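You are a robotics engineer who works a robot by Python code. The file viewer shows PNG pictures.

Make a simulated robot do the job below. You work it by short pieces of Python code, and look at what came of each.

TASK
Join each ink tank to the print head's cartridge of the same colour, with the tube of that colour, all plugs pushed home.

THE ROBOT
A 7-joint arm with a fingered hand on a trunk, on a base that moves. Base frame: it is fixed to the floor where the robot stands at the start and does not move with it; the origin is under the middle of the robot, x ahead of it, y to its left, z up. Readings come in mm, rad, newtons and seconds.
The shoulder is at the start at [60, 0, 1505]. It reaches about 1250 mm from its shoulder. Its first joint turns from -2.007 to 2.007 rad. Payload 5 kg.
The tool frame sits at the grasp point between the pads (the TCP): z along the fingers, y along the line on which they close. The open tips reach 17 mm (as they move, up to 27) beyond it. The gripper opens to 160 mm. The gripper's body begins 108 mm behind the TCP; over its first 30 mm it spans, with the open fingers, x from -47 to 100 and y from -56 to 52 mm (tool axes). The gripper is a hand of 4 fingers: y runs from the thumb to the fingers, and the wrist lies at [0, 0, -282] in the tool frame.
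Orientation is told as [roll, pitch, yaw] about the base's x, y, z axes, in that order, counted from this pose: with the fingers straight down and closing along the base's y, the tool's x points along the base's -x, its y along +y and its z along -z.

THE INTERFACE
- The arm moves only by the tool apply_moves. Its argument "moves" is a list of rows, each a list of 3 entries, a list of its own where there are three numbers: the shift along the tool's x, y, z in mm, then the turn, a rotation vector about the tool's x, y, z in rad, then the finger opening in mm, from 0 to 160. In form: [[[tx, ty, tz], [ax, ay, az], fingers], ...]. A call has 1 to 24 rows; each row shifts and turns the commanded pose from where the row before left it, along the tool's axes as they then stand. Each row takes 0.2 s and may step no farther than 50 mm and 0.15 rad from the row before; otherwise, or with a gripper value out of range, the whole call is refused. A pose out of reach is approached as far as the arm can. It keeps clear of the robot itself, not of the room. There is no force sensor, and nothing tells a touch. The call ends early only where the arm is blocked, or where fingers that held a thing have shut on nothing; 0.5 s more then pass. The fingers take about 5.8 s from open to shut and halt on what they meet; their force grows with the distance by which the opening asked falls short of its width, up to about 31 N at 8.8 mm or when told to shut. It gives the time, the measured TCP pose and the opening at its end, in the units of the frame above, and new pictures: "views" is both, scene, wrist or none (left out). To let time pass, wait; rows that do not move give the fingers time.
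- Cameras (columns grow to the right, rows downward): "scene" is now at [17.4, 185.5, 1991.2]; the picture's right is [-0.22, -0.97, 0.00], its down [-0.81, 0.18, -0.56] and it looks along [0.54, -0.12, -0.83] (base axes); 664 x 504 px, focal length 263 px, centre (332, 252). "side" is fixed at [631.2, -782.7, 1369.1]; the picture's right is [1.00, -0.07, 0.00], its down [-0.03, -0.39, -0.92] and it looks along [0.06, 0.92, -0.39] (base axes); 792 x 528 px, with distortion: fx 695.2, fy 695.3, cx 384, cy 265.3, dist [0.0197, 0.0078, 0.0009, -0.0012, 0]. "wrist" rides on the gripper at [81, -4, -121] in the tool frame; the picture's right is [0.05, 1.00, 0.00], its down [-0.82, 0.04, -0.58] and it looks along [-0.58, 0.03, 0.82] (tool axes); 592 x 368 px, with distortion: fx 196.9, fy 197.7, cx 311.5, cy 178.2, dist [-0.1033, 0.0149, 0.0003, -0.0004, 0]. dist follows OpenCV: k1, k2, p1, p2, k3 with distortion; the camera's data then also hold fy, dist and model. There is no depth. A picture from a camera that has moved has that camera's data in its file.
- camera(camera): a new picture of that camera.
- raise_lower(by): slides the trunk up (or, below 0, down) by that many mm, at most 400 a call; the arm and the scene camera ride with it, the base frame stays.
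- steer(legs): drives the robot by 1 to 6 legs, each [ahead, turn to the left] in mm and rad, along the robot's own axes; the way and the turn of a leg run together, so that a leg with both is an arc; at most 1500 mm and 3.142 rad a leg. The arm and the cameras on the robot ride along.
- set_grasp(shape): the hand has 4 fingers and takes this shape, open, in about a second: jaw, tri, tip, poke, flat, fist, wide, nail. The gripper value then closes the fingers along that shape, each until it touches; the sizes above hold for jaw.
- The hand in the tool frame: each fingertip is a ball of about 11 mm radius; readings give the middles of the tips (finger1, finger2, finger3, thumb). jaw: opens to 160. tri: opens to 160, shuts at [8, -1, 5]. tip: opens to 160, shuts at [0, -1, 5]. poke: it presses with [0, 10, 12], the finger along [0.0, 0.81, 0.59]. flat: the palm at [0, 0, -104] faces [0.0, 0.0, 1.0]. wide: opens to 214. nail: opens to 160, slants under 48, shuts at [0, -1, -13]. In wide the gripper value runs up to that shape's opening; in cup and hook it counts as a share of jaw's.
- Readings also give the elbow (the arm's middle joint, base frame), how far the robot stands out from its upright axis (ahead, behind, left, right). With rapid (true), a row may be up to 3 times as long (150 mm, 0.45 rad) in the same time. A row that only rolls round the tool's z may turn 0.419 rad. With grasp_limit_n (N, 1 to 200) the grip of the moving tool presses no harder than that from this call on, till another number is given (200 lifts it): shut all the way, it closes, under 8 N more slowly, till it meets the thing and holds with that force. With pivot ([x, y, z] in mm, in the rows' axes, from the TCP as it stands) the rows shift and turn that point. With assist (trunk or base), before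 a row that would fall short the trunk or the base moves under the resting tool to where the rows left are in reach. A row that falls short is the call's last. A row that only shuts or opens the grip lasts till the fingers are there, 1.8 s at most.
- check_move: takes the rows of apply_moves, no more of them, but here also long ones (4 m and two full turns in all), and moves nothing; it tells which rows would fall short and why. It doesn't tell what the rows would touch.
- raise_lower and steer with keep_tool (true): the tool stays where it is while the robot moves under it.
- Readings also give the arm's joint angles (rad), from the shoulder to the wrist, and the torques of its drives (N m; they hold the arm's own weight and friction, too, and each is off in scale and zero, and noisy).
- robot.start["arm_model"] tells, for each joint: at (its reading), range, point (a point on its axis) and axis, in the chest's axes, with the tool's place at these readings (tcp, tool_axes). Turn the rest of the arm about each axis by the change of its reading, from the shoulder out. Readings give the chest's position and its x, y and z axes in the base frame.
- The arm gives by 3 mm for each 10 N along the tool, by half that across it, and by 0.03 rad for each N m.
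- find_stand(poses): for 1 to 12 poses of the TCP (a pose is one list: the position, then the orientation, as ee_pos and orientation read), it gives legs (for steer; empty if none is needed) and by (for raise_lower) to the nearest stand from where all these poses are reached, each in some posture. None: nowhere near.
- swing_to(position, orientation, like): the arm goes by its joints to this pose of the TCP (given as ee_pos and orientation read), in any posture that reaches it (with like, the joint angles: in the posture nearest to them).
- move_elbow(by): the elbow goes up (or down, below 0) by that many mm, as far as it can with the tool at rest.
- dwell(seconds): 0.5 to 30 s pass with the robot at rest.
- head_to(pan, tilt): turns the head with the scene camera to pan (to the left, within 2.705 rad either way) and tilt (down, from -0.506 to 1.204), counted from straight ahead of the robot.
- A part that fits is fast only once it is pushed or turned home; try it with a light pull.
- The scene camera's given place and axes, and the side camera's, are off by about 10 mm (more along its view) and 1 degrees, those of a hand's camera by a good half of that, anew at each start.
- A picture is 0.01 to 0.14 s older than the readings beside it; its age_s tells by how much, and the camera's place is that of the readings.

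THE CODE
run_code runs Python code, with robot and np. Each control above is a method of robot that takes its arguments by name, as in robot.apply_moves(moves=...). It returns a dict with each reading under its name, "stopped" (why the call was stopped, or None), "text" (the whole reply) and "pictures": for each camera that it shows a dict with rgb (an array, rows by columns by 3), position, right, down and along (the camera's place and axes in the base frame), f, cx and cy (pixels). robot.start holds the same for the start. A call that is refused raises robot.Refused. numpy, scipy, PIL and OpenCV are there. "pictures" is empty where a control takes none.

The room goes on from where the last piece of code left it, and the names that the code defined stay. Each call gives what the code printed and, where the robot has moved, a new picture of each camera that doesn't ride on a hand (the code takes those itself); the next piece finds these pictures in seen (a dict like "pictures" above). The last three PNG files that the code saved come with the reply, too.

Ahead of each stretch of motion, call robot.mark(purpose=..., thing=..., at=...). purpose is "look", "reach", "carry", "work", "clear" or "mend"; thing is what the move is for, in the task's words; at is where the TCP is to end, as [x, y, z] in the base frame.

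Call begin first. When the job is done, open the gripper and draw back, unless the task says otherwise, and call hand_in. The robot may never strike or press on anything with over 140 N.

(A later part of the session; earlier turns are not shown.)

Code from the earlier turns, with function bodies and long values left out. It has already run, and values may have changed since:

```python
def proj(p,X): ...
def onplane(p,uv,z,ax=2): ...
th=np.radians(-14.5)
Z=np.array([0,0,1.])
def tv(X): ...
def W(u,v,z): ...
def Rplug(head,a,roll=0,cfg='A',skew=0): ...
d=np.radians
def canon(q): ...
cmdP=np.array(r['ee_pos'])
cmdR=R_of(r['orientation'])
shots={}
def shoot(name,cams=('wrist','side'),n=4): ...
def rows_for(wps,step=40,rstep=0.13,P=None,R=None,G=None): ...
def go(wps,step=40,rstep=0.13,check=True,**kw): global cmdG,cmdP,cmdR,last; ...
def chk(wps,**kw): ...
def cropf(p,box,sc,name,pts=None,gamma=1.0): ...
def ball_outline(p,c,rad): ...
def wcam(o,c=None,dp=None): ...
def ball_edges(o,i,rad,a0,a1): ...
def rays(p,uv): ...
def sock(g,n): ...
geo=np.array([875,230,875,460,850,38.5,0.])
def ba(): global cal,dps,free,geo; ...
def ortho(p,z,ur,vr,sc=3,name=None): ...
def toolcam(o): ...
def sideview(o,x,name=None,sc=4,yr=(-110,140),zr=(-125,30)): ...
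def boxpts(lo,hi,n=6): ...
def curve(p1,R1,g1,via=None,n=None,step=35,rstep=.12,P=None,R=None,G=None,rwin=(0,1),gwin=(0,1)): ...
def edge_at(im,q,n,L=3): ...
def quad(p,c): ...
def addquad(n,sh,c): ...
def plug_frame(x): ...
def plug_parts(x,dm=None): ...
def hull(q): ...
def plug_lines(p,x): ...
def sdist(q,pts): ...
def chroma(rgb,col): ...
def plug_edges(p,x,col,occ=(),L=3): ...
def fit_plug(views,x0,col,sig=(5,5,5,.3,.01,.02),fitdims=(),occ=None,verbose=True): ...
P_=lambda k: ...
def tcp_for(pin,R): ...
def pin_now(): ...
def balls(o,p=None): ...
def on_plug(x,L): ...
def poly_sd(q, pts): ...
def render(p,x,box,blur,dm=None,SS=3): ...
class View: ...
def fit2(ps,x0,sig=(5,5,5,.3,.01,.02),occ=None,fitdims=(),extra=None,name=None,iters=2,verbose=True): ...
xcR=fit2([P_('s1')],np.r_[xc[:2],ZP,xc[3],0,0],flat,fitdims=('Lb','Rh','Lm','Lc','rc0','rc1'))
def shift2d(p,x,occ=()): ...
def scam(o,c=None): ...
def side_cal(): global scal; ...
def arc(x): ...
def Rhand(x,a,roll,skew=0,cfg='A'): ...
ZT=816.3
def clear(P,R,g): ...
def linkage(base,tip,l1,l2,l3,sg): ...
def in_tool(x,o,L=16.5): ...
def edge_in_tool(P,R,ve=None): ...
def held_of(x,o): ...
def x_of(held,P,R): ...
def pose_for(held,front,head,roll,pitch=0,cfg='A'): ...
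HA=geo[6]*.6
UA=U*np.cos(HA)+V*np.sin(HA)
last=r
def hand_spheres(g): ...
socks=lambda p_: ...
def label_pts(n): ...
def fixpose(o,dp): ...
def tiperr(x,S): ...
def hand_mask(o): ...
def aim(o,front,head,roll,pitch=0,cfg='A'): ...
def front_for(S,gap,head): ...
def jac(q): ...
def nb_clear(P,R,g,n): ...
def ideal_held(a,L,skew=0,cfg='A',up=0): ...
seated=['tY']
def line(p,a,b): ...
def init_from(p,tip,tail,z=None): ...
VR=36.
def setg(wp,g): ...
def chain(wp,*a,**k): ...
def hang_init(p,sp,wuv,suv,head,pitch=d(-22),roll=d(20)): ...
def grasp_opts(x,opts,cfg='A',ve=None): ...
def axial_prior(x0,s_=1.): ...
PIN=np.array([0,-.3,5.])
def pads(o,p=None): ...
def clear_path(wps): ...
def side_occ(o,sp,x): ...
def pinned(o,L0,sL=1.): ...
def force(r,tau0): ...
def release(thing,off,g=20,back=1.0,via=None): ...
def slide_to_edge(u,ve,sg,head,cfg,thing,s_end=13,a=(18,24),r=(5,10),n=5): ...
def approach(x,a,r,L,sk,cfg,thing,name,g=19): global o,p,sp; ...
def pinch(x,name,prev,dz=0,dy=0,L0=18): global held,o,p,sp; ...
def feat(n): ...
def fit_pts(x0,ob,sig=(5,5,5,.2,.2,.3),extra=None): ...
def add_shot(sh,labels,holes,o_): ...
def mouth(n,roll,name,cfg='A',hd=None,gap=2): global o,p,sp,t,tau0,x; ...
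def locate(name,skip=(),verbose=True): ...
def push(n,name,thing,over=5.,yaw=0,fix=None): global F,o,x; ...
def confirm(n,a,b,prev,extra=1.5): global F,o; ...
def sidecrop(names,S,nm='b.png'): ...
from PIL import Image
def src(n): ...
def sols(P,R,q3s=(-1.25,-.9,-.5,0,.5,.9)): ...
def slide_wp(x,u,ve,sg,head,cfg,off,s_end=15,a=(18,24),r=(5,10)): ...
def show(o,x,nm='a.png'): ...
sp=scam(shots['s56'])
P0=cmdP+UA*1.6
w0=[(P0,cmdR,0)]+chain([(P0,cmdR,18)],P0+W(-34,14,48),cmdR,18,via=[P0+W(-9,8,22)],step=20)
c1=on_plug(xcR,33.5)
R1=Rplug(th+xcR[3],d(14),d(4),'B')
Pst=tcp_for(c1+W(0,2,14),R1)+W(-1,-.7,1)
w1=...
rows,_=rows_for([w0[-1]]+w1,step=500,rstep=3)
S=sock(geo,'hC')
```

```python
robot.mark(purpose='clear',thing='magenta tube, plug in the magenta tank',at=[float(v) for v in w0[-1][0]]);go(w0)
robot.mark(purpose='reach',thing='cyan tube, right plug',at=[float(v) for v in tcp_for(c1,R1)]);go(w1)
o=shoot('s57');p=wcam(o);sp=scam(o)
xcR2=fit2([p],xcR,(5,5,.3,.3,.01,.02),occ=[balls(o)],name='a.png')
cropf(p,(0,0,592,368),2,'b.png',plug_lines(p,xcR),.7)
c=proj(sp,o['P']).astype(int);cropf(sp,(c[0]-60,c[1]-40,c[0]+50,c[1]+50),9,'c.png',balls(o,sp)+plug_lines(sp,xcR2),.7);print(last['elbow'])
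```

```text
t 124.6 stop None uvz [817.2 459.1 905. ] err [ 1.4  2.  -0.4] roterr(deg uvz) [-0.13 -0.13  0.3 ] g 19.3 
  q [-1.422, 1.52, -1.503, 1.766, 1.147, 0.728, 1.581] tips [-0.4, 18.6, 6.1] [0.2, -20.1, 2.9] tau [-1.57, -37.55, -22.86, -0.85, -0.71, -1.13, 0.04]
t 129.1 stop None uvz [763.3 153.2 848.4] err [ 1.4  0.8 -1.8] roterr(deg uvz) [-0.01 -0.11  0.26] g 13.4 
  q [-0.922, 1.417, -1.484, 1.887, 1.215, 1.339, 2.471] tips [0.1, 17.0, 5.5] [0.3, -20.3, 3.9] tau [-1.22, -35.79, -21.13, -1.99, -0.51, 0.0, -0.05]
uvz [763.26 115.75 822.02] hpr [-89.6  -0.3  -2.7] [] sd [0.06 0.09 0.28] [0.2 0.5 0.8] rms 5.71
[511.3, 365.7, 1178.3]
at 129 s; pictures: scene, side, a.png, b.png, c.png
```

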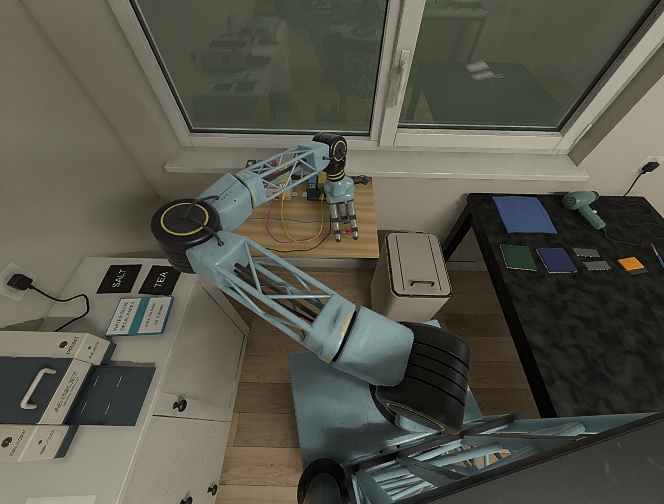

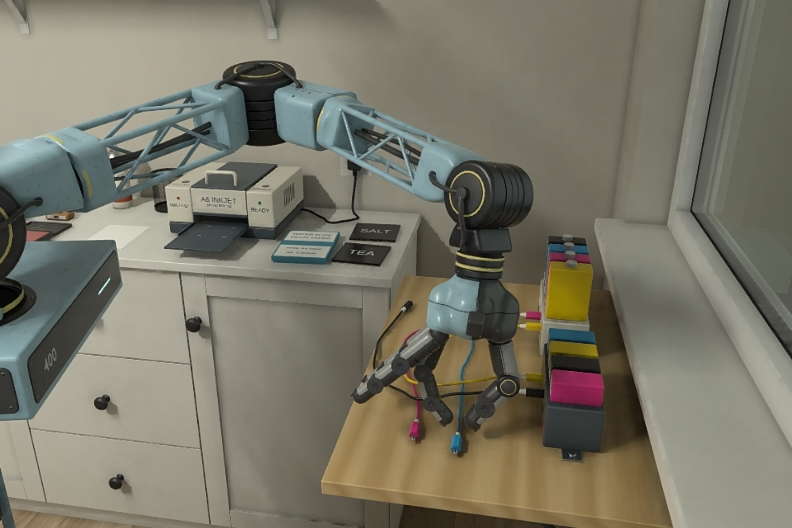

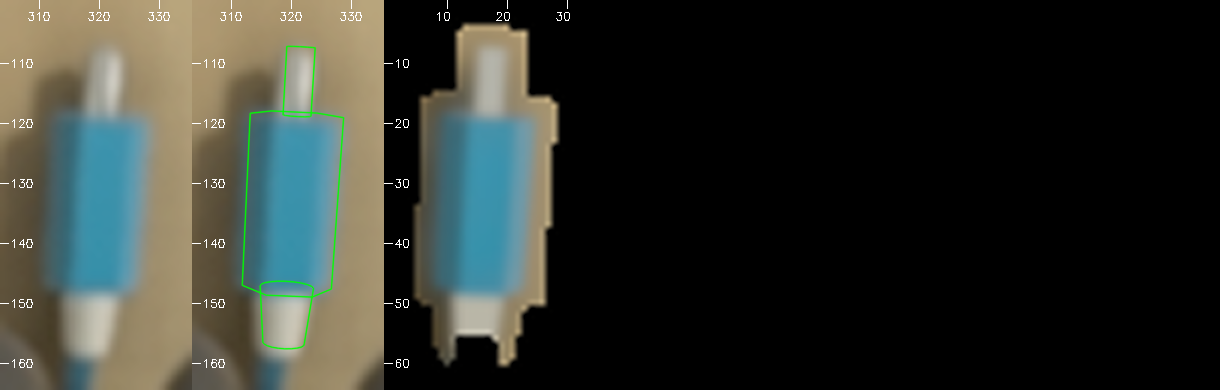

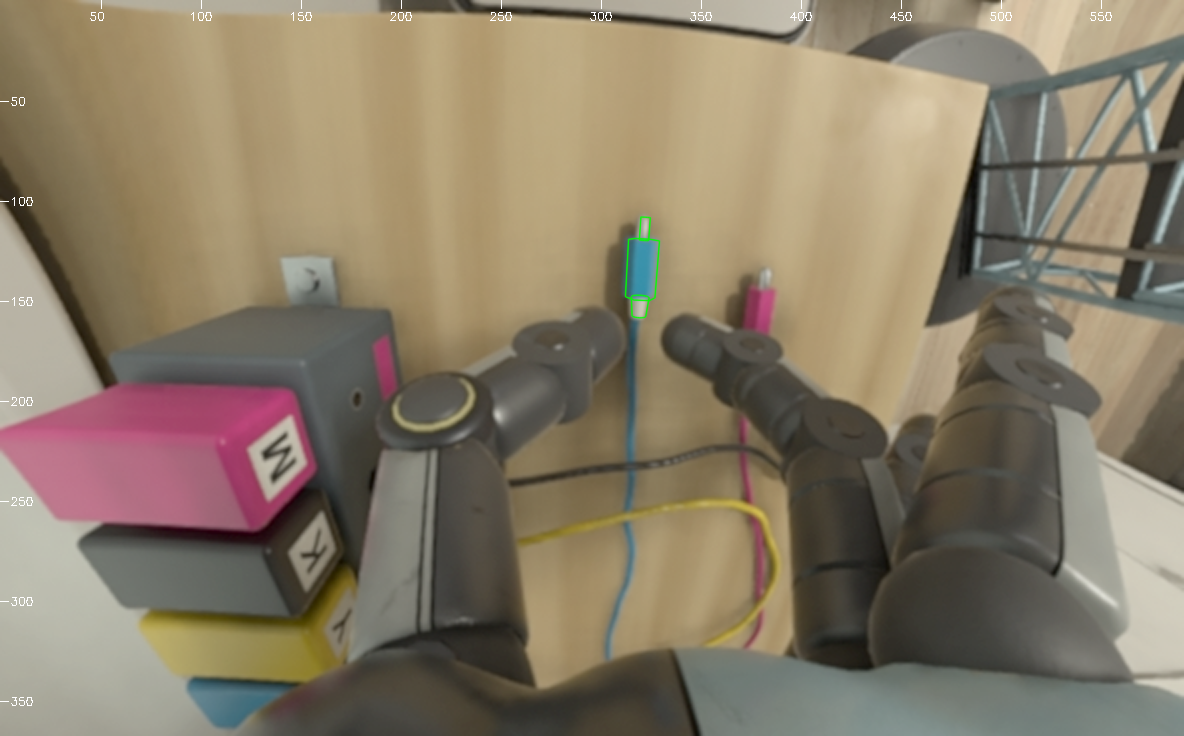

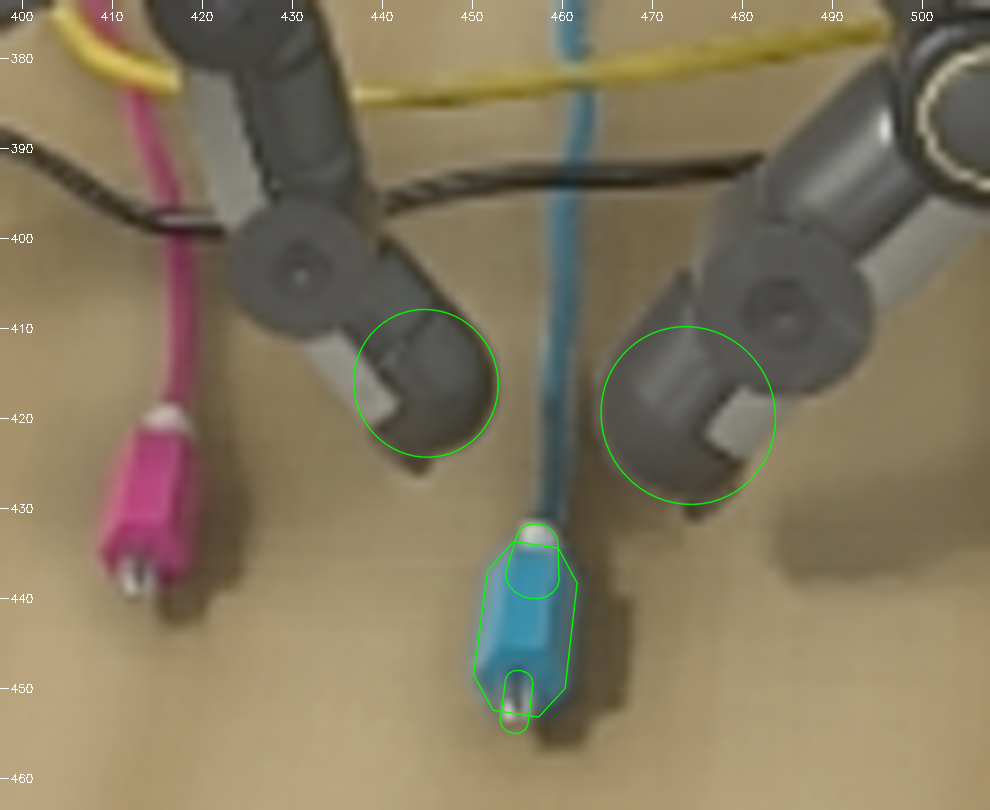

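```python
off=-.8*(o['P']-cmdP)+Z*.3
w1,w2=slide_wp(xcR2,764,VR,-1,d(-90),'B',off)
w1=setg(curve(w1[-1][0],w1[-1][1],14,n=2),14)
clear_path(w1+w2)
go(w1)
robot.mark(purpose='work',thing='cyan tube, right plug',at=[float(v) for v in w2[-1][0]])
go(w2)
o=shoot('s58');p=wcam(o);sp=scam(o);cropf(p,(250,100,390,220),8,'b.png',None,.7)
c=proj(sp,o['P']).astype(int);cropf(sp,(c[0]-50,c[1]-40,c[0]+50,min(528,c[1]+45)),10,'c.png',balls(o,sp),.7);
```

```text
{'table': (2.4, 'thumb2', '22/28')}
t 129.9 stop None uvz [763.8 149.6 835.7] err [ 1.9 -0.2 -1.2] roterr(deg uvz) [-0.01 -0.11 -0.18] g 13.4 
  q [-0.915, 1.426, -1.464, 1.89, 1.229, 1.321, 2.468] tips [0.1, 17.0, 5.5] [-0.3, -17.7, 4.1] tau [-2.12, -35.98, -20.03, -2.26, -0.41, 0.1, 0.1]
t 134.0 stop None uvz [765.5  22.6 832.3] err [ 2.2  0.2 -0.8] roterr(deg uvz) [-0.1  -0.15 -0.1 ] g 21.1 
  q [-0.775, 1.517, -1.489, 1.862, 1.122, 1.286, 2.354] tips [0.7, 20.7, 8.1] [0.3, -23.8, 3.8] tau [-1.18, -36.32, -20.94, -0.96, -0.87, -0.23, -0.03]
at 134 s; pictures: scene, side, b.png, c.png
```

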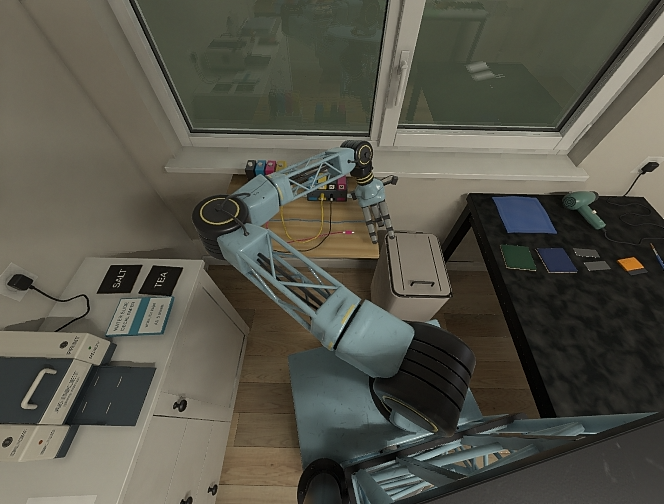

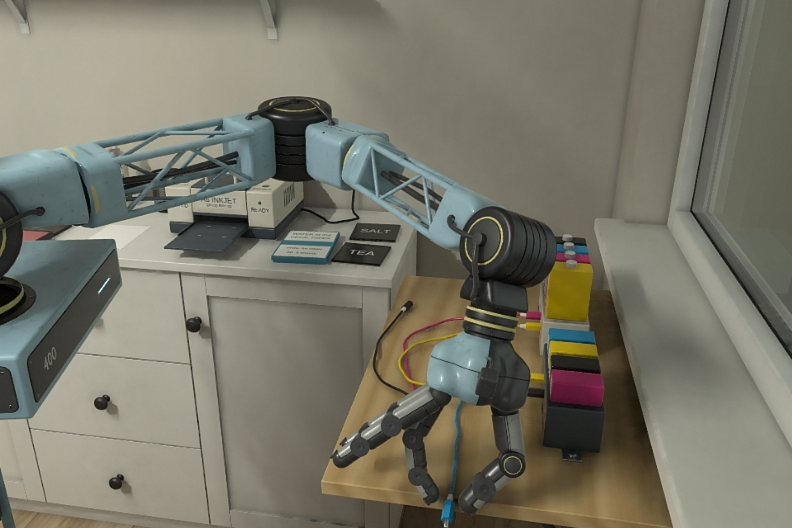

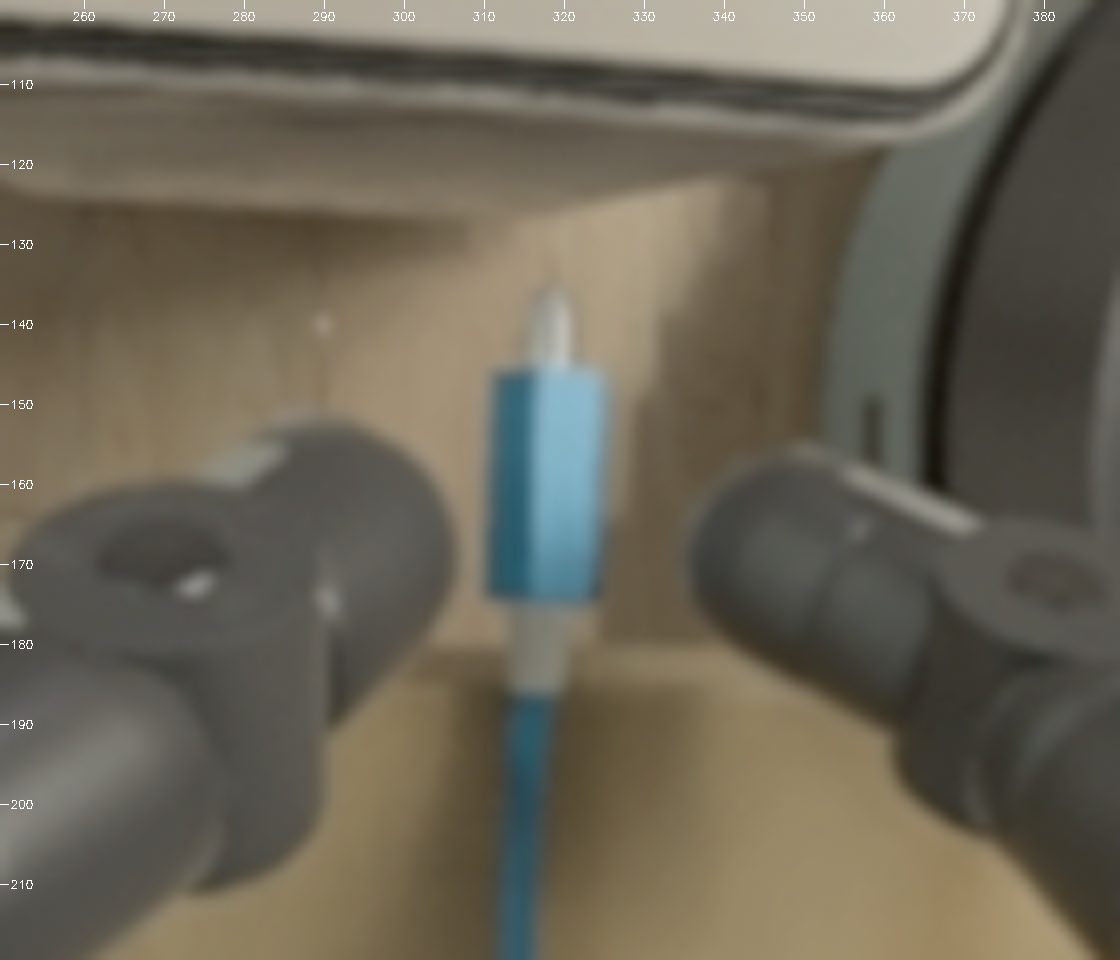

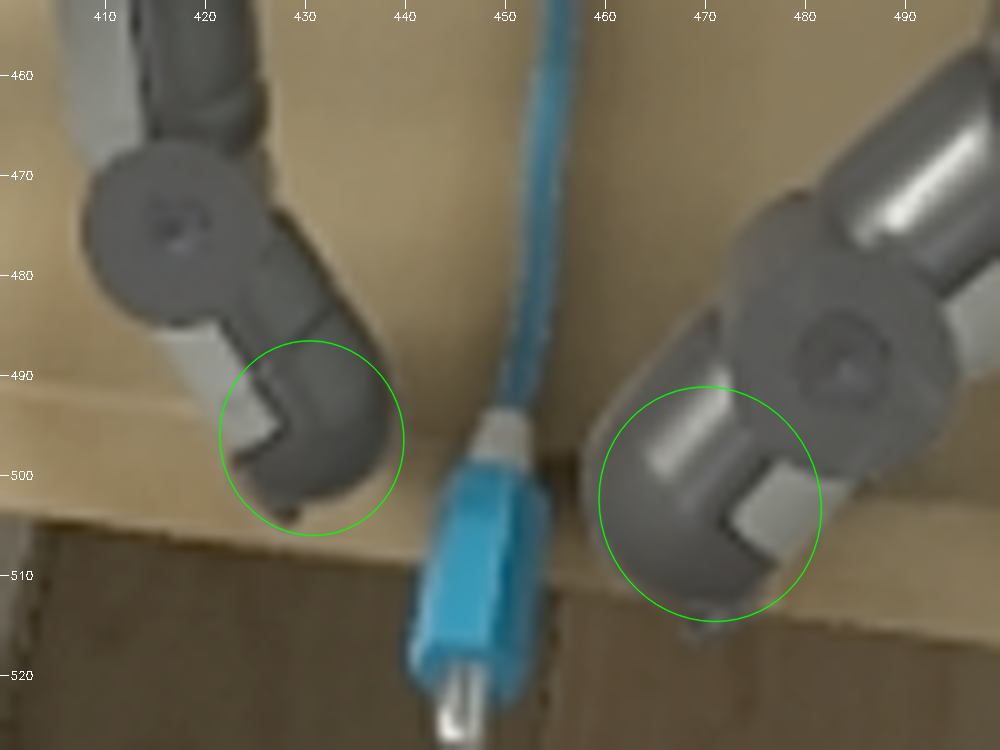

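```python
x=fit2([p,sp],hang_init(p,sp,(316.3,186),(450.5,494.5),d(-90),d(-20),d(-20)),(5,5,5,.3,.3,.6),occ=[balls(o),()],iters=3,name='a.png')
print('rear',tv(on_plug(x,23.7)),'tail',tv(on_plug(x,31.9)),'edge',[tv(onplane(p,uv,ZT)) for uv in [(303,185),(340,185.7)]],[tv(onplane(sp,uv,ZT)) for uv in [(410,493),(495,502)]])
xw=fit2([p],x,(5,5,.5,.3,.1,.6),occ=[balls(o)]);print('rear',tv(on_plug(xw,23.7)))
grasp_opts(x,[(43,8,17,4),(38,8,17,4),(36,8,17,4),(36,6,17,4),(36,6,17,6),(33,6,17,4),(33,6,16.5,5),(30,6,17,5)],'B',VR)
S=sock(geo,'hC')
for a_,L_,sk_ in [(36,16,4),(33,16,5),(30,16,5)]:
    h_=ideal_held(d(a_),L_,d(sk_),'B')
    for ro in (28,32,36):
        P_1,R_1=pose_for(h_,S,HA,d(ro),0,'B');print(a_,L_,sk_,ro,{k:v for k,v in clear(P_1,R_1,0).items() if v[0]<15},nb_clear(P_1,R_1,0,'hY'),nb_clear(P_1,R_1,19,'tY'))
```

```text
collar end [765.566  35.689 819.793] [0.7208884598770818, 0.7208884598772503]
uvz [767.54   3.19 813.33] hpr [-84.4  -6.4 -21.7] [] sd [0.09 0.15 0.27] [0.2 0.9 0.9] rms 10.49
rear [765.237  26.63  815.987] tail [764.441  34.74  816.905] edge [array([776.903,  35.563, 816.3  ]), array([744.525,  36.176, 816.3  ])] [array([718.397,  34.111, 816.3  ]), array([815.408,  36.984, 816.3  ])]
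uvz [767.61   3.08 813.73] hpr [-86.9  -5.5 -14. ] [] sd [0.14 0.21 0.46] [0.6 2.4 1.1] rms 8.66
rear [766.35   26.634 816.014]
43 8 17 4 edge x [6.6, 7.8, 9.1, 14.6, 16.5] idle h [13.2, 4.2, -5.1] {'table': (-4.5, 'thumb2')}
38 8 17 4 edge x [7.8, 9.0, 10.1, 15.3, 17.1] idle h [16.2, 6.8, -2.9] {'table': (-3.3, 'thumb2')}
36 8 17 4 edge x [8.3, 9.4, 10.5, 15.6, 17.3] idle h [17.4, 7.8, -2.0] {'table': (-2.8, 'thumb2')}
36 6 17 4 edge x [9.3, 10.2, 11.1, 15.2, 16.5] idle h [13.3, 4.1, -5.3] {'table': (-2.1, 'thumb2')}
36 6 17 6 edge x [10.5, 11.1, 11.7, 14.6, 15.5] idle h [13.6, 4.4, -5.1] {'table': (-1.3, 'thumb2')}
33 6 17 4 edge x [9.9, 10.8, 11.6, 15.5, 16.8] idle h [15.1, 5.7, -4.0] {'table': (-1.5, 'thumb2')}
33 6 16.5 5 edge x [11.0, 11.7, 12.4, 15.6, 16.7] idle h [15.2, 5.8, -3.9] {'table': (-0.7, 'thumb2')}
30 6 17 5 edge x [11.2, 11.8, 12.5, 15.5, 16.5] idle h [17.1, 7.4, -2.4] {'table': (-0.5, 'thumb2')}
36 16 4 28 {'head': (2.1, 'thumb2'), 'carts': (-0.6, 'idle+')} (8.2, 'fing2') (25.4, 'knuckle')
36 16 4 32 {'tanks': (9.5, 'cam'), 'head': (2.1, 'thumb2'), 'carts': (4.4, 'idle+')} (9.3, 'fing2') (23.4, 'knuckle')
36 16 4 36 {'tanks': (5.6, 'cam'), 'head': (2.1, 'thumb2'), 'carts': (9.2, 'idle+')} (10.2, 'fing2') (22.4, 'knuckle')
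33 16 5 28 {'tanks': (14.2, 'cam'), 'head': (1.8, 'thumb2'), 'carts': (-1.1, 'idle+')} (8.3, 'fing2') (23.9, 'knuckle')
33 16 5 32 {'tanks': (5.1, 'cam'), 'head': (1.8, 'thumb2'), 'carts': (3.7, 'idle+')} (9.3, 'fing2') (21.7, 'knuckle')
33 16 5 36 {'tanks': (-0.7, 'cam'), 'head': (1.8, 'thumb2'), 'carts': (8.5, 'idle+')} (10.2, 'fing2') (20.5, 'knuckle')
30 16 5 28 {'tanks': (12.9, 'cam'), 'head': (1.8, 'thumb2'), 'carts': (-2.5, 'idle+')} (8.3, 'fing2') (23.2, 'knuckle')
30 16 5 32 {'tanks': (2.8, 'cam'), 'head': (1.8, 'thumb2'), 'carts': (2.4, 'idle+')} (9.3, 'fing2') (20.8, 'knuckle')
30 16 5 36 {'tanks': (-3.8, 'cam'), 'head': (1.8, 'thumb2'), 'carts': (7.3, 'idle+')} (10.1, 'fing2') (19.3, 'knuckle')
at 134 s; pictures: a.png
```

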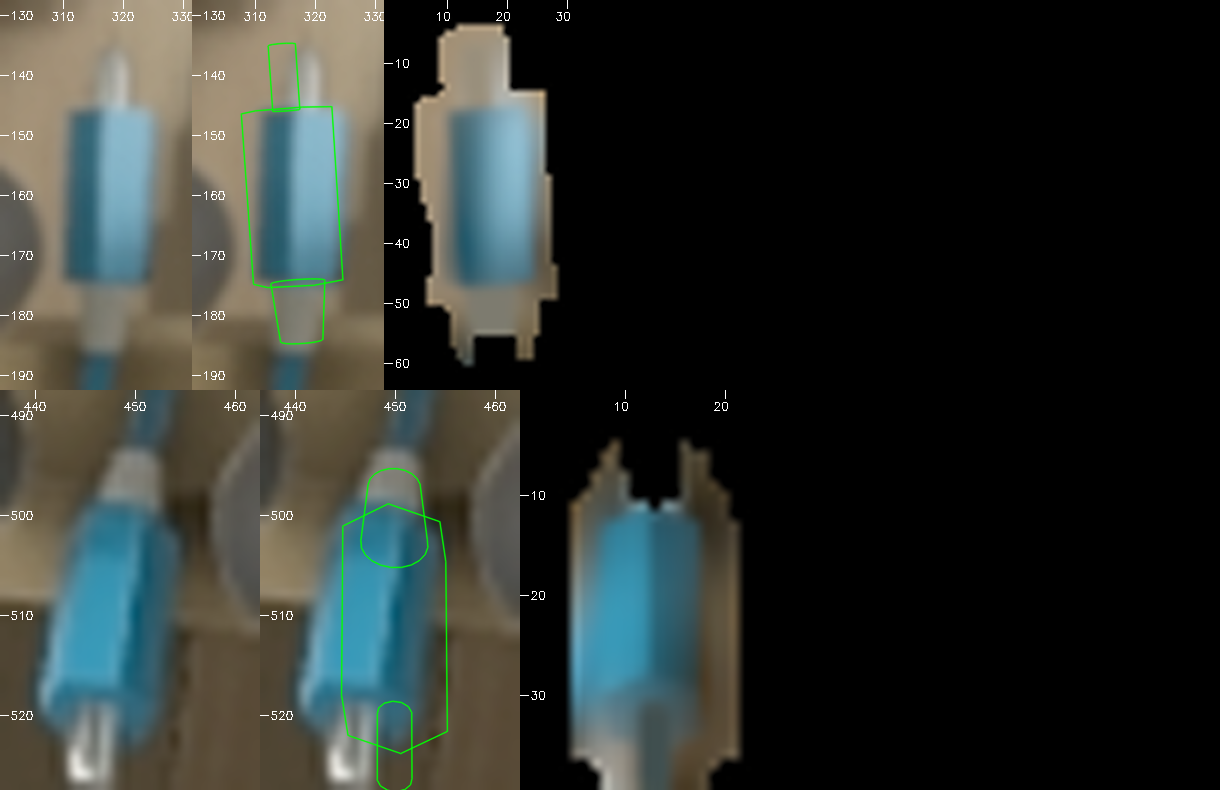

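```python
x0=np.array([765,4,810,d(-90),d(-15),d(-20)])
x=fit_pts(x0,[(p,'tip',(318.6,136.8)),(p,'tail',(316.3,184.6)),(p,'front',(318.1,146)),(p,'rear',(317.1,173.8)),(sp,'tip',(446.2,526)),(sp,'front',(447.3,520.2)),(sp,'tail',(451.4,496.3))])
print('rear',tv(on_plug(x,23.7)),'tail',tv(on_plug(x,31.9)))
xw=fit2([p],x,(.7,.7,.5,.03,.05,.6),occ=[balls(o)],name='a.png');print('rear',tv(on_plug(xw,23.7)))
grasp_opts(x,[(43,8,17,4),(38,8,17,4),(38,6,17,4),(38,6,16.5,5),(36,6,17,4),(36,6,16.5,4),(36,5,16.5,5),(38,4,16.5,4),(38,6,16,4)],'B',VR)
cropf(sp,(420,480,480,528),14,'c.png',plug_lines(sp,x),.7);
```

```text
uvz [764.75   3.47 812.5 ] hpr [-92.3 -10.6 -20. ] res [ 0.2 -1.2  0.1  0.1  0.2  0.3 -0.2  1.1  0.1  0.8  0.1 -0.3 -0.1  0. ]
rear [765.665  26.746 816.871] tail [765.981  34.799 818.383]
uvz [764.41   4.06 812.32] hpr [-93.3 -13.4 -26.6] [] sd [0.12 0.14 0.43] [0.4 1.4 1.1] rms 8.93
rear [765.738  27.077 817.807]
43 8 17 4 edge x [12.5, 12.6, 12.7, 13.2, 13.4] idle h [16.6, 7.2, -2.5] {'table': (-0.1, 'thumb2')}
38 8 17 4 edge x [13.9, 13.9, 13.8, 13.7, 13.6] idle h [19.6, 9.8, -0.3] {'table': (1.1, 'thumb2')}
38 6 17 4 edge x [14.9, 14.6, 14.4, 13.2, 12.9] idle h [15.5, 6.1, -3.5] {'table': (1.8, 'thumb2')}
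38 6 16.5 5 edge x [15.9, 15.5, 15.1, 13.4, 12.8] idle h [15.7, 6.3, -3.4] {'table': (2.4, 'fing2')}
36 6 17 4 edge x [15.4, 15.1, 14.8, 13.4, 13.0] idle h [16.7, 7.2, -2.6] {'table': (2.2, 'thumb2')}
36 6 16.5 4 edge x [15.8, 15.5, 15.2, 13.8, 13.4] idle h [16.6, 7.1, -2.7] {'table': (2.6, 'thumb2')}
36 5 16.5 5 edge x [16.9, 16.4, 15.8, 13.3, 12.5] idle h [14.9, 5.5, -4.1] {'table': (2.2, 'fing2')}
38 4 16.5 4 edge x [16.3, 15.8, 15.3, 13.2, 12.5] idle h [11.3, 2.3, -6.9] {'table': (0.8, 'idle-')}
38 6 16 4 edge x [15.7, 15.4, 15.2, 14.0, 13.7] idle h [15.3, 5.9, -3.7] {'table': (2.6, 'thumb2')}
at 134 s; pictures: a.png, c.png
```

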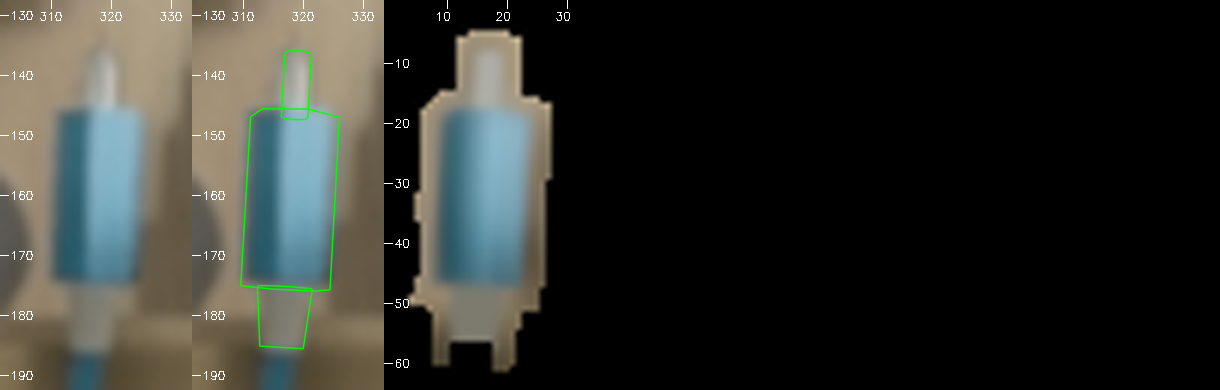

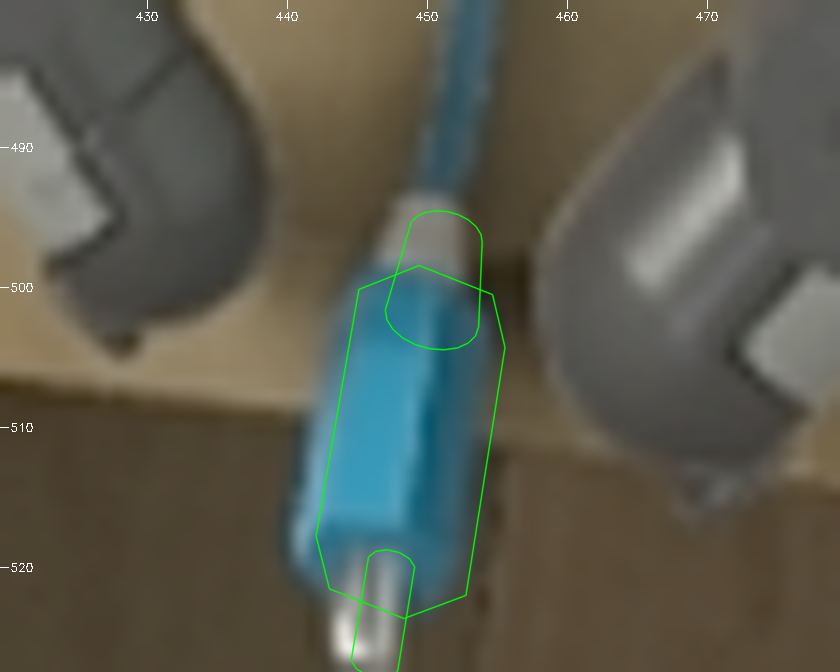

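```python
x58=(x+xw)/2
Rg=Rhand(x58,d(38),d(6.5),d(3.5),'B');tgt=tcp_for(on_plug(x58,17),Rg)-.9*(o['P']-cmdP)
wp=setg(curve(tgt,Rg,19,via=[tgt+W(0,-1,10)],n=4,rwin=(0,.8)),19);clear_path(wp)
robot.mark(purpose='reach',thing='cyan tube, right plug',at=[float(v) for v in tgt]);go(wp)
o=shoot('s59');p=wcam(o);sp=scam(o);in_tool(x58,o)
cropf(p,(250,120,390,220),8,'b.png',[proj(p,o['P']+o['R']@PIN)]+plug_lines(p,x58),.7)
cropf(sp,(405,470,495,528),12,'c.png',balls(o,sp)+plug_lines(sp,x58),.7);
```

```text
{'table': (2.3, 'thumb2', '4/4')}
t 135.1 stop None uvz [767.   23.4 821.5] err [3.1 1.  0.4] roterr(deg uvz) [ 0.1  -0.09  0.01] g 18.8 
  q [-0.787, 1.55, -1.487, 1.864, 1.141, 1.271, 2.457] tips [0.1, 20.2, 6.3] [-0.9, -22.4, 3.7] tau [-1.13, -35.4, -21.09, -0.84, -0.87, -0.24, -0.03]
L 18.1  axis offset: y 1.0 up -1.0  tilt 37.9 skew 3.5
at 135 s; pictures: scene, side, b.png, c.png
```

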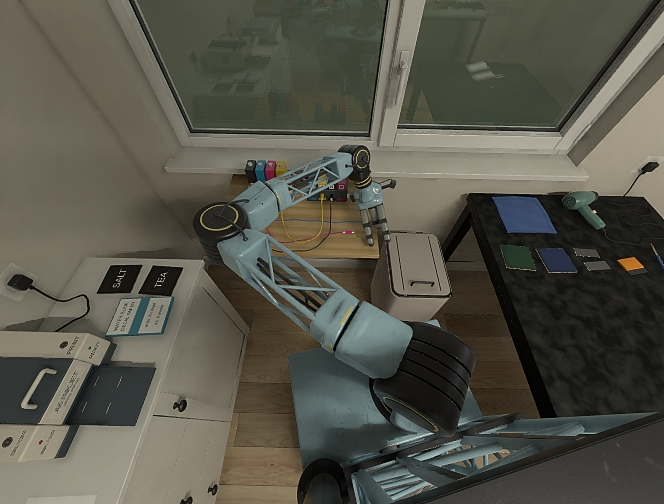

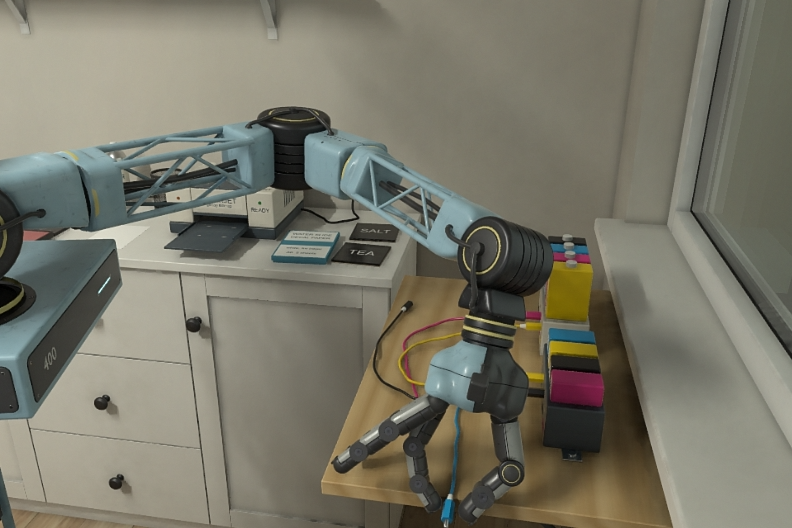

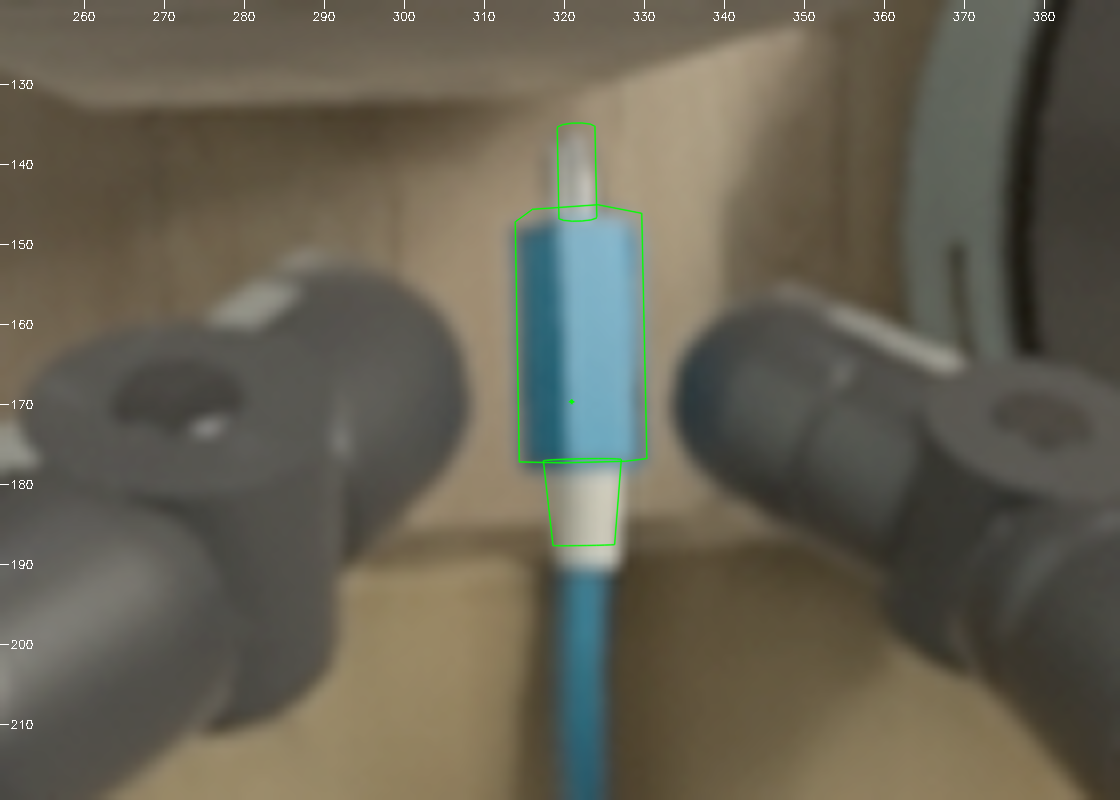

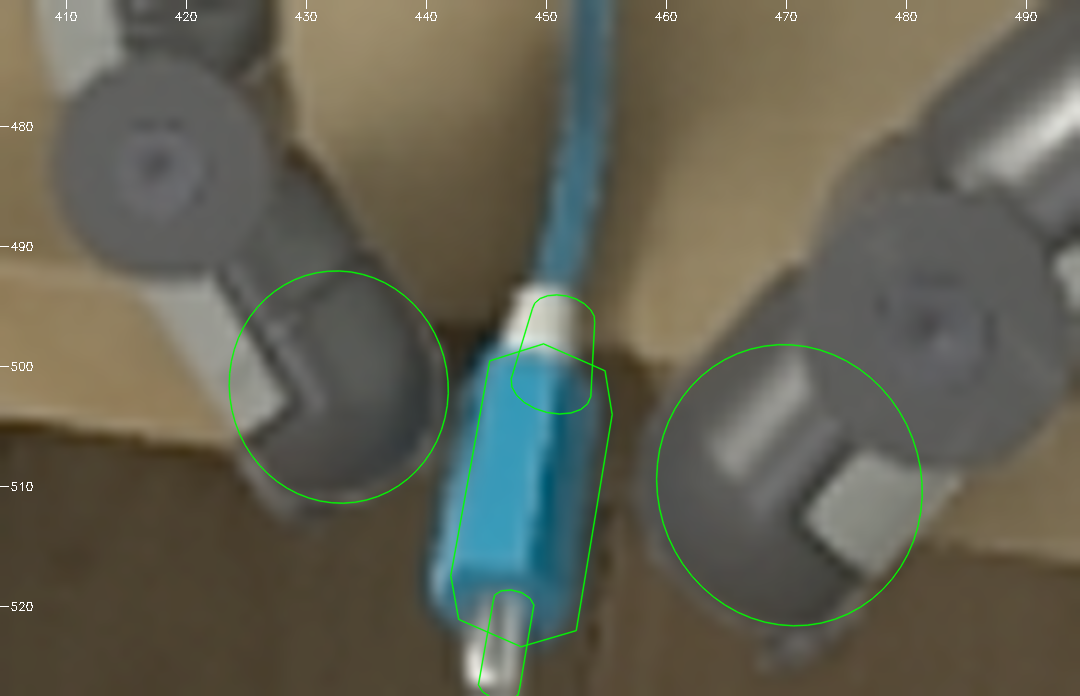

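```python
t_=cmdP+W(0,0,-2.6)
go([(t_,None,17),(t_,None,0)])
o=shoot('s60');p=wcam(o);sp=scam(o);print(last['fingertips'])
cropf(p,(250,120,390,220),8,'b.png',[proj(p,o['P']+o['R']@PIN)],.7)
cropf(sp,(405,470,495,528),12,'c.png',balls(o,sp),.7);
```

```text
t 136.4 stop None uvz [766.9  23.6 819.2] err [3.1 1.2 0.7] roterr(deg uvz) [ 0.04 -0.09  0.12] g 13.0 
  q [-0.785, 1.552, -1.482, 1.862, 1.143, 1.269, 2.456] tips [-0.4, 11.7, 4.7] [0.5, -17.0, 2.8] tau [-0.75, -35.68, -20.69, -0.58, -0.69, -0.39, 0.02]
[[30.1, 108.3, -1.7], [-0.4, 11.7, 4.7], [-30.7, 113.3, -5.3], [0.5, -17.0, 2.8]]
at 141 s; pictures: scene, side, b.png, c.png
```

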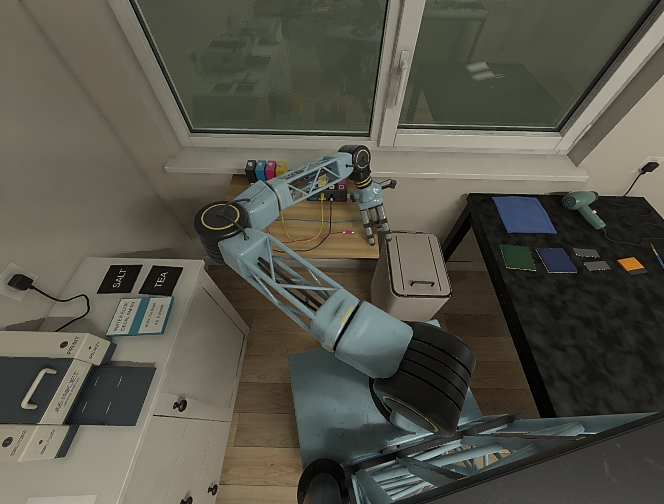

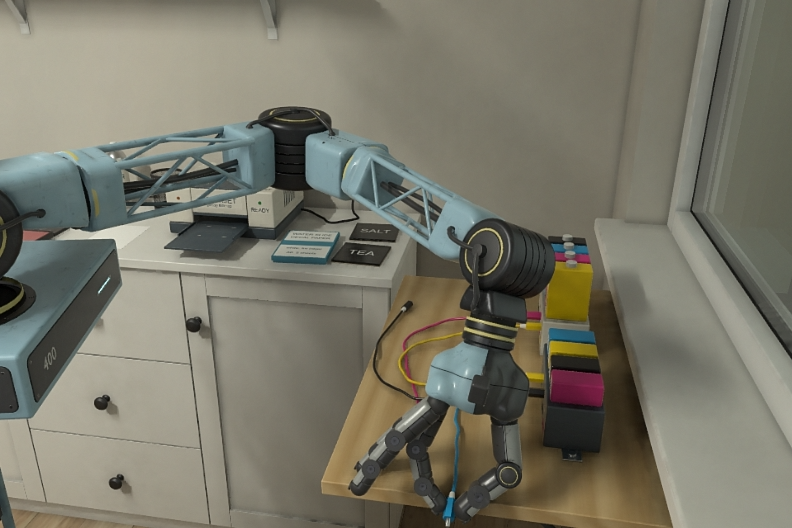

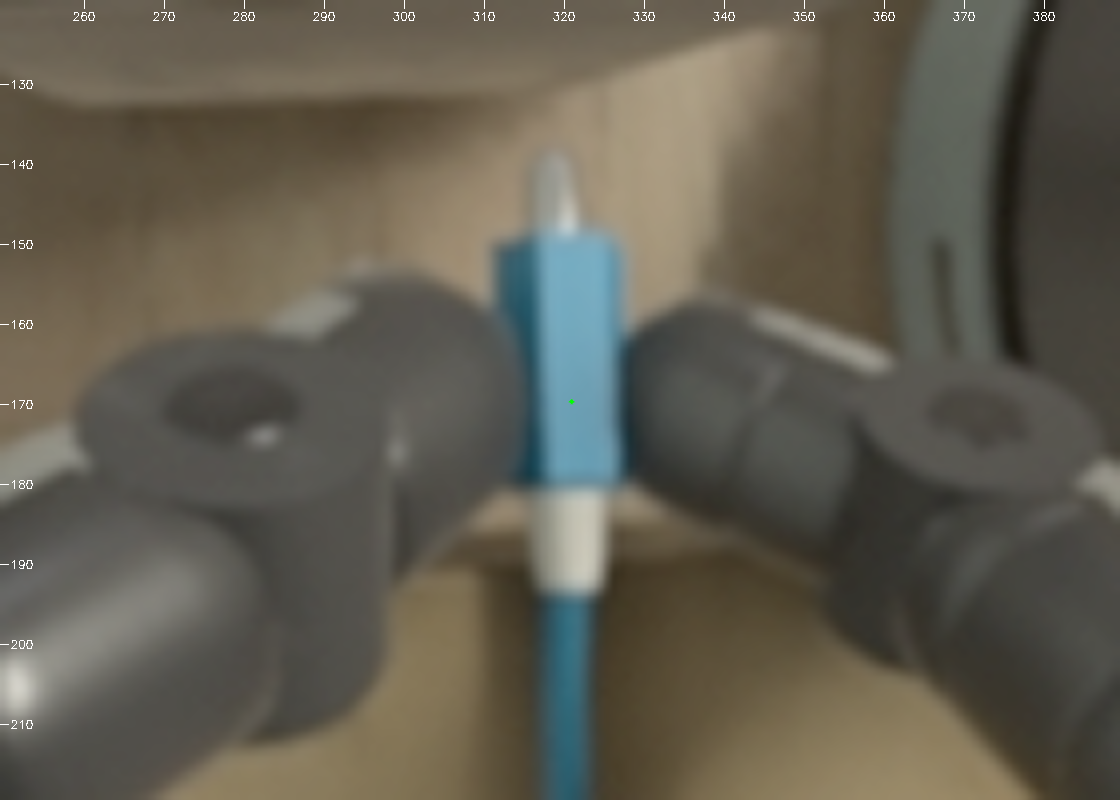

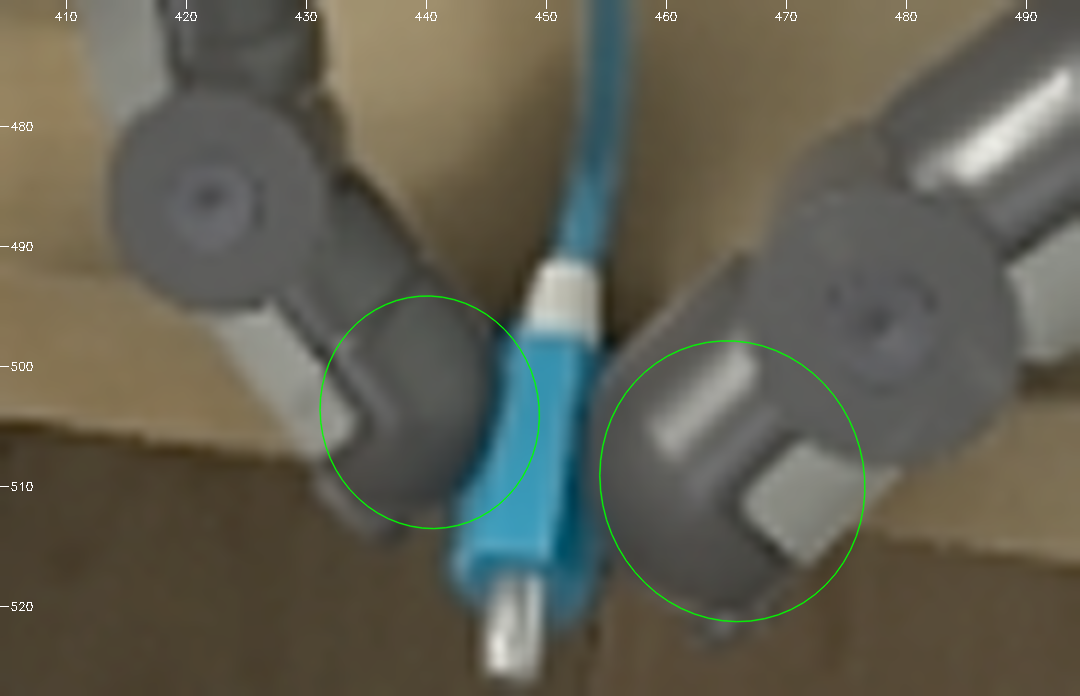

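```python
x0=x58.copy();x0[5]=d(0)
def upprior(o,u0,s_):
    def ex(x):
        c,R=plug_frame(x);e=o['R'].T@R[:,0];ct=o['R'].T@(c-o['P']);off=ct-e*((ct-PIN)@e)-PIN;up=np.cross(e,[0,1,0]);up*=-np.sign(up[2]);return (off@up-u0)/s_
    return ex
x=fit_pts(x0,[(p,'tip',(318.7,139.2)),(p,'tail',(320.8,191.7)),(p,'front',(319.3,150.4)),(p,'rear',(320.3,180.2))],sig=(5,5,5,.1,.02,.3),extra=upprior(o,-.3,.3));in_tool(x,o);held=held_of(x,o)
S=sock(geo,'hC')
for ro in (30,33,36):
  for hd in (0,-2):
    P_1,R_1=pose_for(held,S,HA-d(hd),d(ro),0,'B');print(ro,hd,{k:v for k,v in clear(P_1,R_1,0).items() if v[0]<15},nb_clear(P_1,R_1,0,'hY'),nb_clear(P_1,R_1,19,'tY'))
P1,R1=pose_for(held,S-UA*21,HA,d(34),0,'B');P1=P1-W(1.8,.8,-.5)
wp=setg(curve(P1,R1,0,via=[cmdP+W(0,2,55),W(762,140,860),W(765,220,935),W(780,288,925)],rwin=(.15,.88),step=28),0)
clear_path(wp);chk(wp)
for w_ in wp: print(tv(w_[0]).round(0),tv(w_[0]+w_[1]@np.array([-30,95,5])).round(0),tv(w_[0]+w_[1]@np.array([0,-55,-35])).round(0))
```

```text
uvz [766.81   6.6  811.07] hpr [-91.6 -12.3  -0. ] res [ 0.1 -0.2 -0.  -0.3 -0.1 -0.1  0.1  0.6]
L 15.2  axis offset: y -0.8 up -0.3  tilt 38.2 skew 4.6
30 0 {'head': (1.2, 'thumb2'), 'carts': (3.6, 'idle+')} (8.6, 'fing2') (24.9, 'knuckle')
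30 -2 {'head': (1.7, 'thumb2'), 'carts': (3.0, 'idle+')} (8.0, 'fing2') (26.8, 'knuckle')
33 0 {'tanks': (12.4, 'cam'), 'head': (1.2, 'thumb2'), 'carts': (7.3, 'idle+')} (9.3, 'fing2') (23.7, 'knuckle')
33 -2 {'head': (1.7, 'thumb2'), 'carts': (6.8, 'idle+')} (8.8, 'fing2') (25.7, 'knuckle')
36 0 {'tanks': (10.3, 'cam'), 'head': (1.2, 'thumb2'), 'carts': (10.8, 'idle+')} (10.0, 'fing2') (23.1, 'knuckle')
36 -2 {'tanks': (14.0, 'cam'), 'head': (1.7, 'thumb2'), 'carts': (10.4, 'idle+')} (9.5, 'fing2') (25.1, 'knuckle')
{'head': (24.0, 'thumb2', '61/61'), 'carts': (22.8, 'idle+', '61/61'), 'table': (-7.7, 'idle-', '1/61'), 'tY': (28.5, 'knuckle', '61/61'), 'hY': (12.3, 'fing2', '61/61'), 'hK': (27.0, 'thumb2', '33/61')}
24 rows
every row is in reach
fingertips at the last pose, as now bent (base frame): [[876.0, -5.0, 930.0], [877.0, 60.0, 863.0], [821.0, -14.0, 905.0], [884.0, 84.0, 849.0]]
[764.  23. 825.] [670.  56. 819.] [823.  34. 849.]
[764.  26. 832.] [670.  59. 826.] [823.  37. 856.]
[764.  31. 838.] [670.  64. 832.] [823.  42. 863.]
[764.  39. 845.] [670.  71. 839.] [823.  49. 869.]
[764.  49. 851.] [669.  78. 845.] [823.  62. 875.]
[764.  62. 857.] [666.  82. 852.] [822.  81. 880.]
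[764.  77. 863.] [665.  87. 859.] [820. 102. 885.]
[764.  94. 870.] [664.  94. 866.] [818. 126. 889.]
[765. 112. 876.] [665. 101. 874.] [815. 150. 893.]
[765. 132. 882.] [668. 110. 883.] [811. 175. 897.]
[767. 151. 889.] [672. 119. 892.] [807. 201. 901.]
[768. 171. 894.] [678. 129. 900.] [803. 225. 904.]
[770. 190. 899.] [686. 138. 909.] [800. 248. 907.]
[773. 208. 903.] [695. 147. 916.] [796. 269. 908.]
[777. 225. 906.] [706. 156. 922.] [793. 288. 908.]
[781. 239. 907.] [718. 165. 926.] [790. 304. 906.]
[786. 252. 906.] [731. 172. 929.] [788. 318. 903.]
[791. 263. 903.] [745. 179. 929.] [787. 328. 898.]
[797. 272. 898.] [760. 185. 928.] [787. 336. 891.]
[804. 279. 891.] [774. 190. 925.] [788. 342. 883.]
[811. 284. 884.] [782. 194. 917.] [794. 346. 875.]
[818. 287. 876.] [789. 197. 909.] [801. 349. 867.]
[824. 289. 868.] [796. 199. 901.] [807. 351. 859.]
[830. 289. 860.] [802. 200. 893.] [814. 351. 851.]
at 144 s; pictures: scene, side
```

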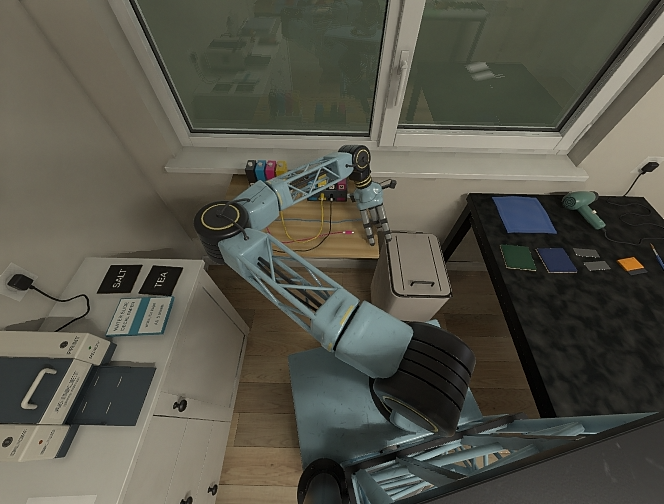

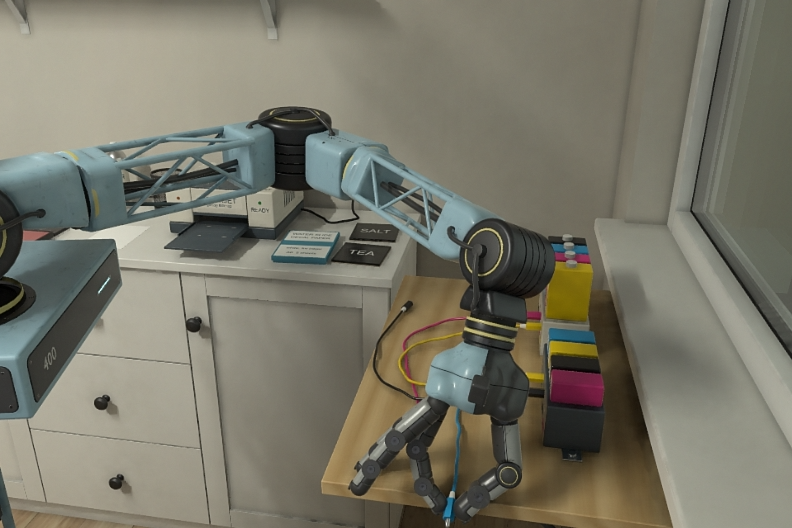

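```python
robot.mark(purpose='carry',thing='cyan tube, right plug to the cyan cartridge',at=[float(v) for v in P1+UA*10])
go(wp)
shoot('s61');o=locate('s61',skip=seated);p=wcam(o);sp=scam(o)
x=x_of(held,o['P'],o['R']);tiperr(x,S)
cropf(p,(0,0,592,368),2,'b.png',plug_lines(p,x)+socks(p),.7)
show(o,x);print(last['elbow'])
```

```text
t 150.1 stop None uvz [833.1 289.7 858.5] err [ 2.7  0.6 -1.1] roterr(deg uvz) [-0.17 -0.11  0.09] g 11.0 
  q [-1.312, 1.531, -1.386, 1.923, 1.131, 0.557, 1.374] tips [-0.1, 12.2, 5.9] [0.5, -17.0, 2.8] tau [-2.04, -35.13, -21.74, 0.13, -0.47, -1.39, -0.04]
no marks
tip-socket [-11.19  -0.06  -0.57] front-socket [-20.09  -0.03  -0.59] head,pitch [-0.2  0.1]
[346.0, 470.2, 1123.0]
at 150 s; pictures: scene, side, b.png, a.png
```

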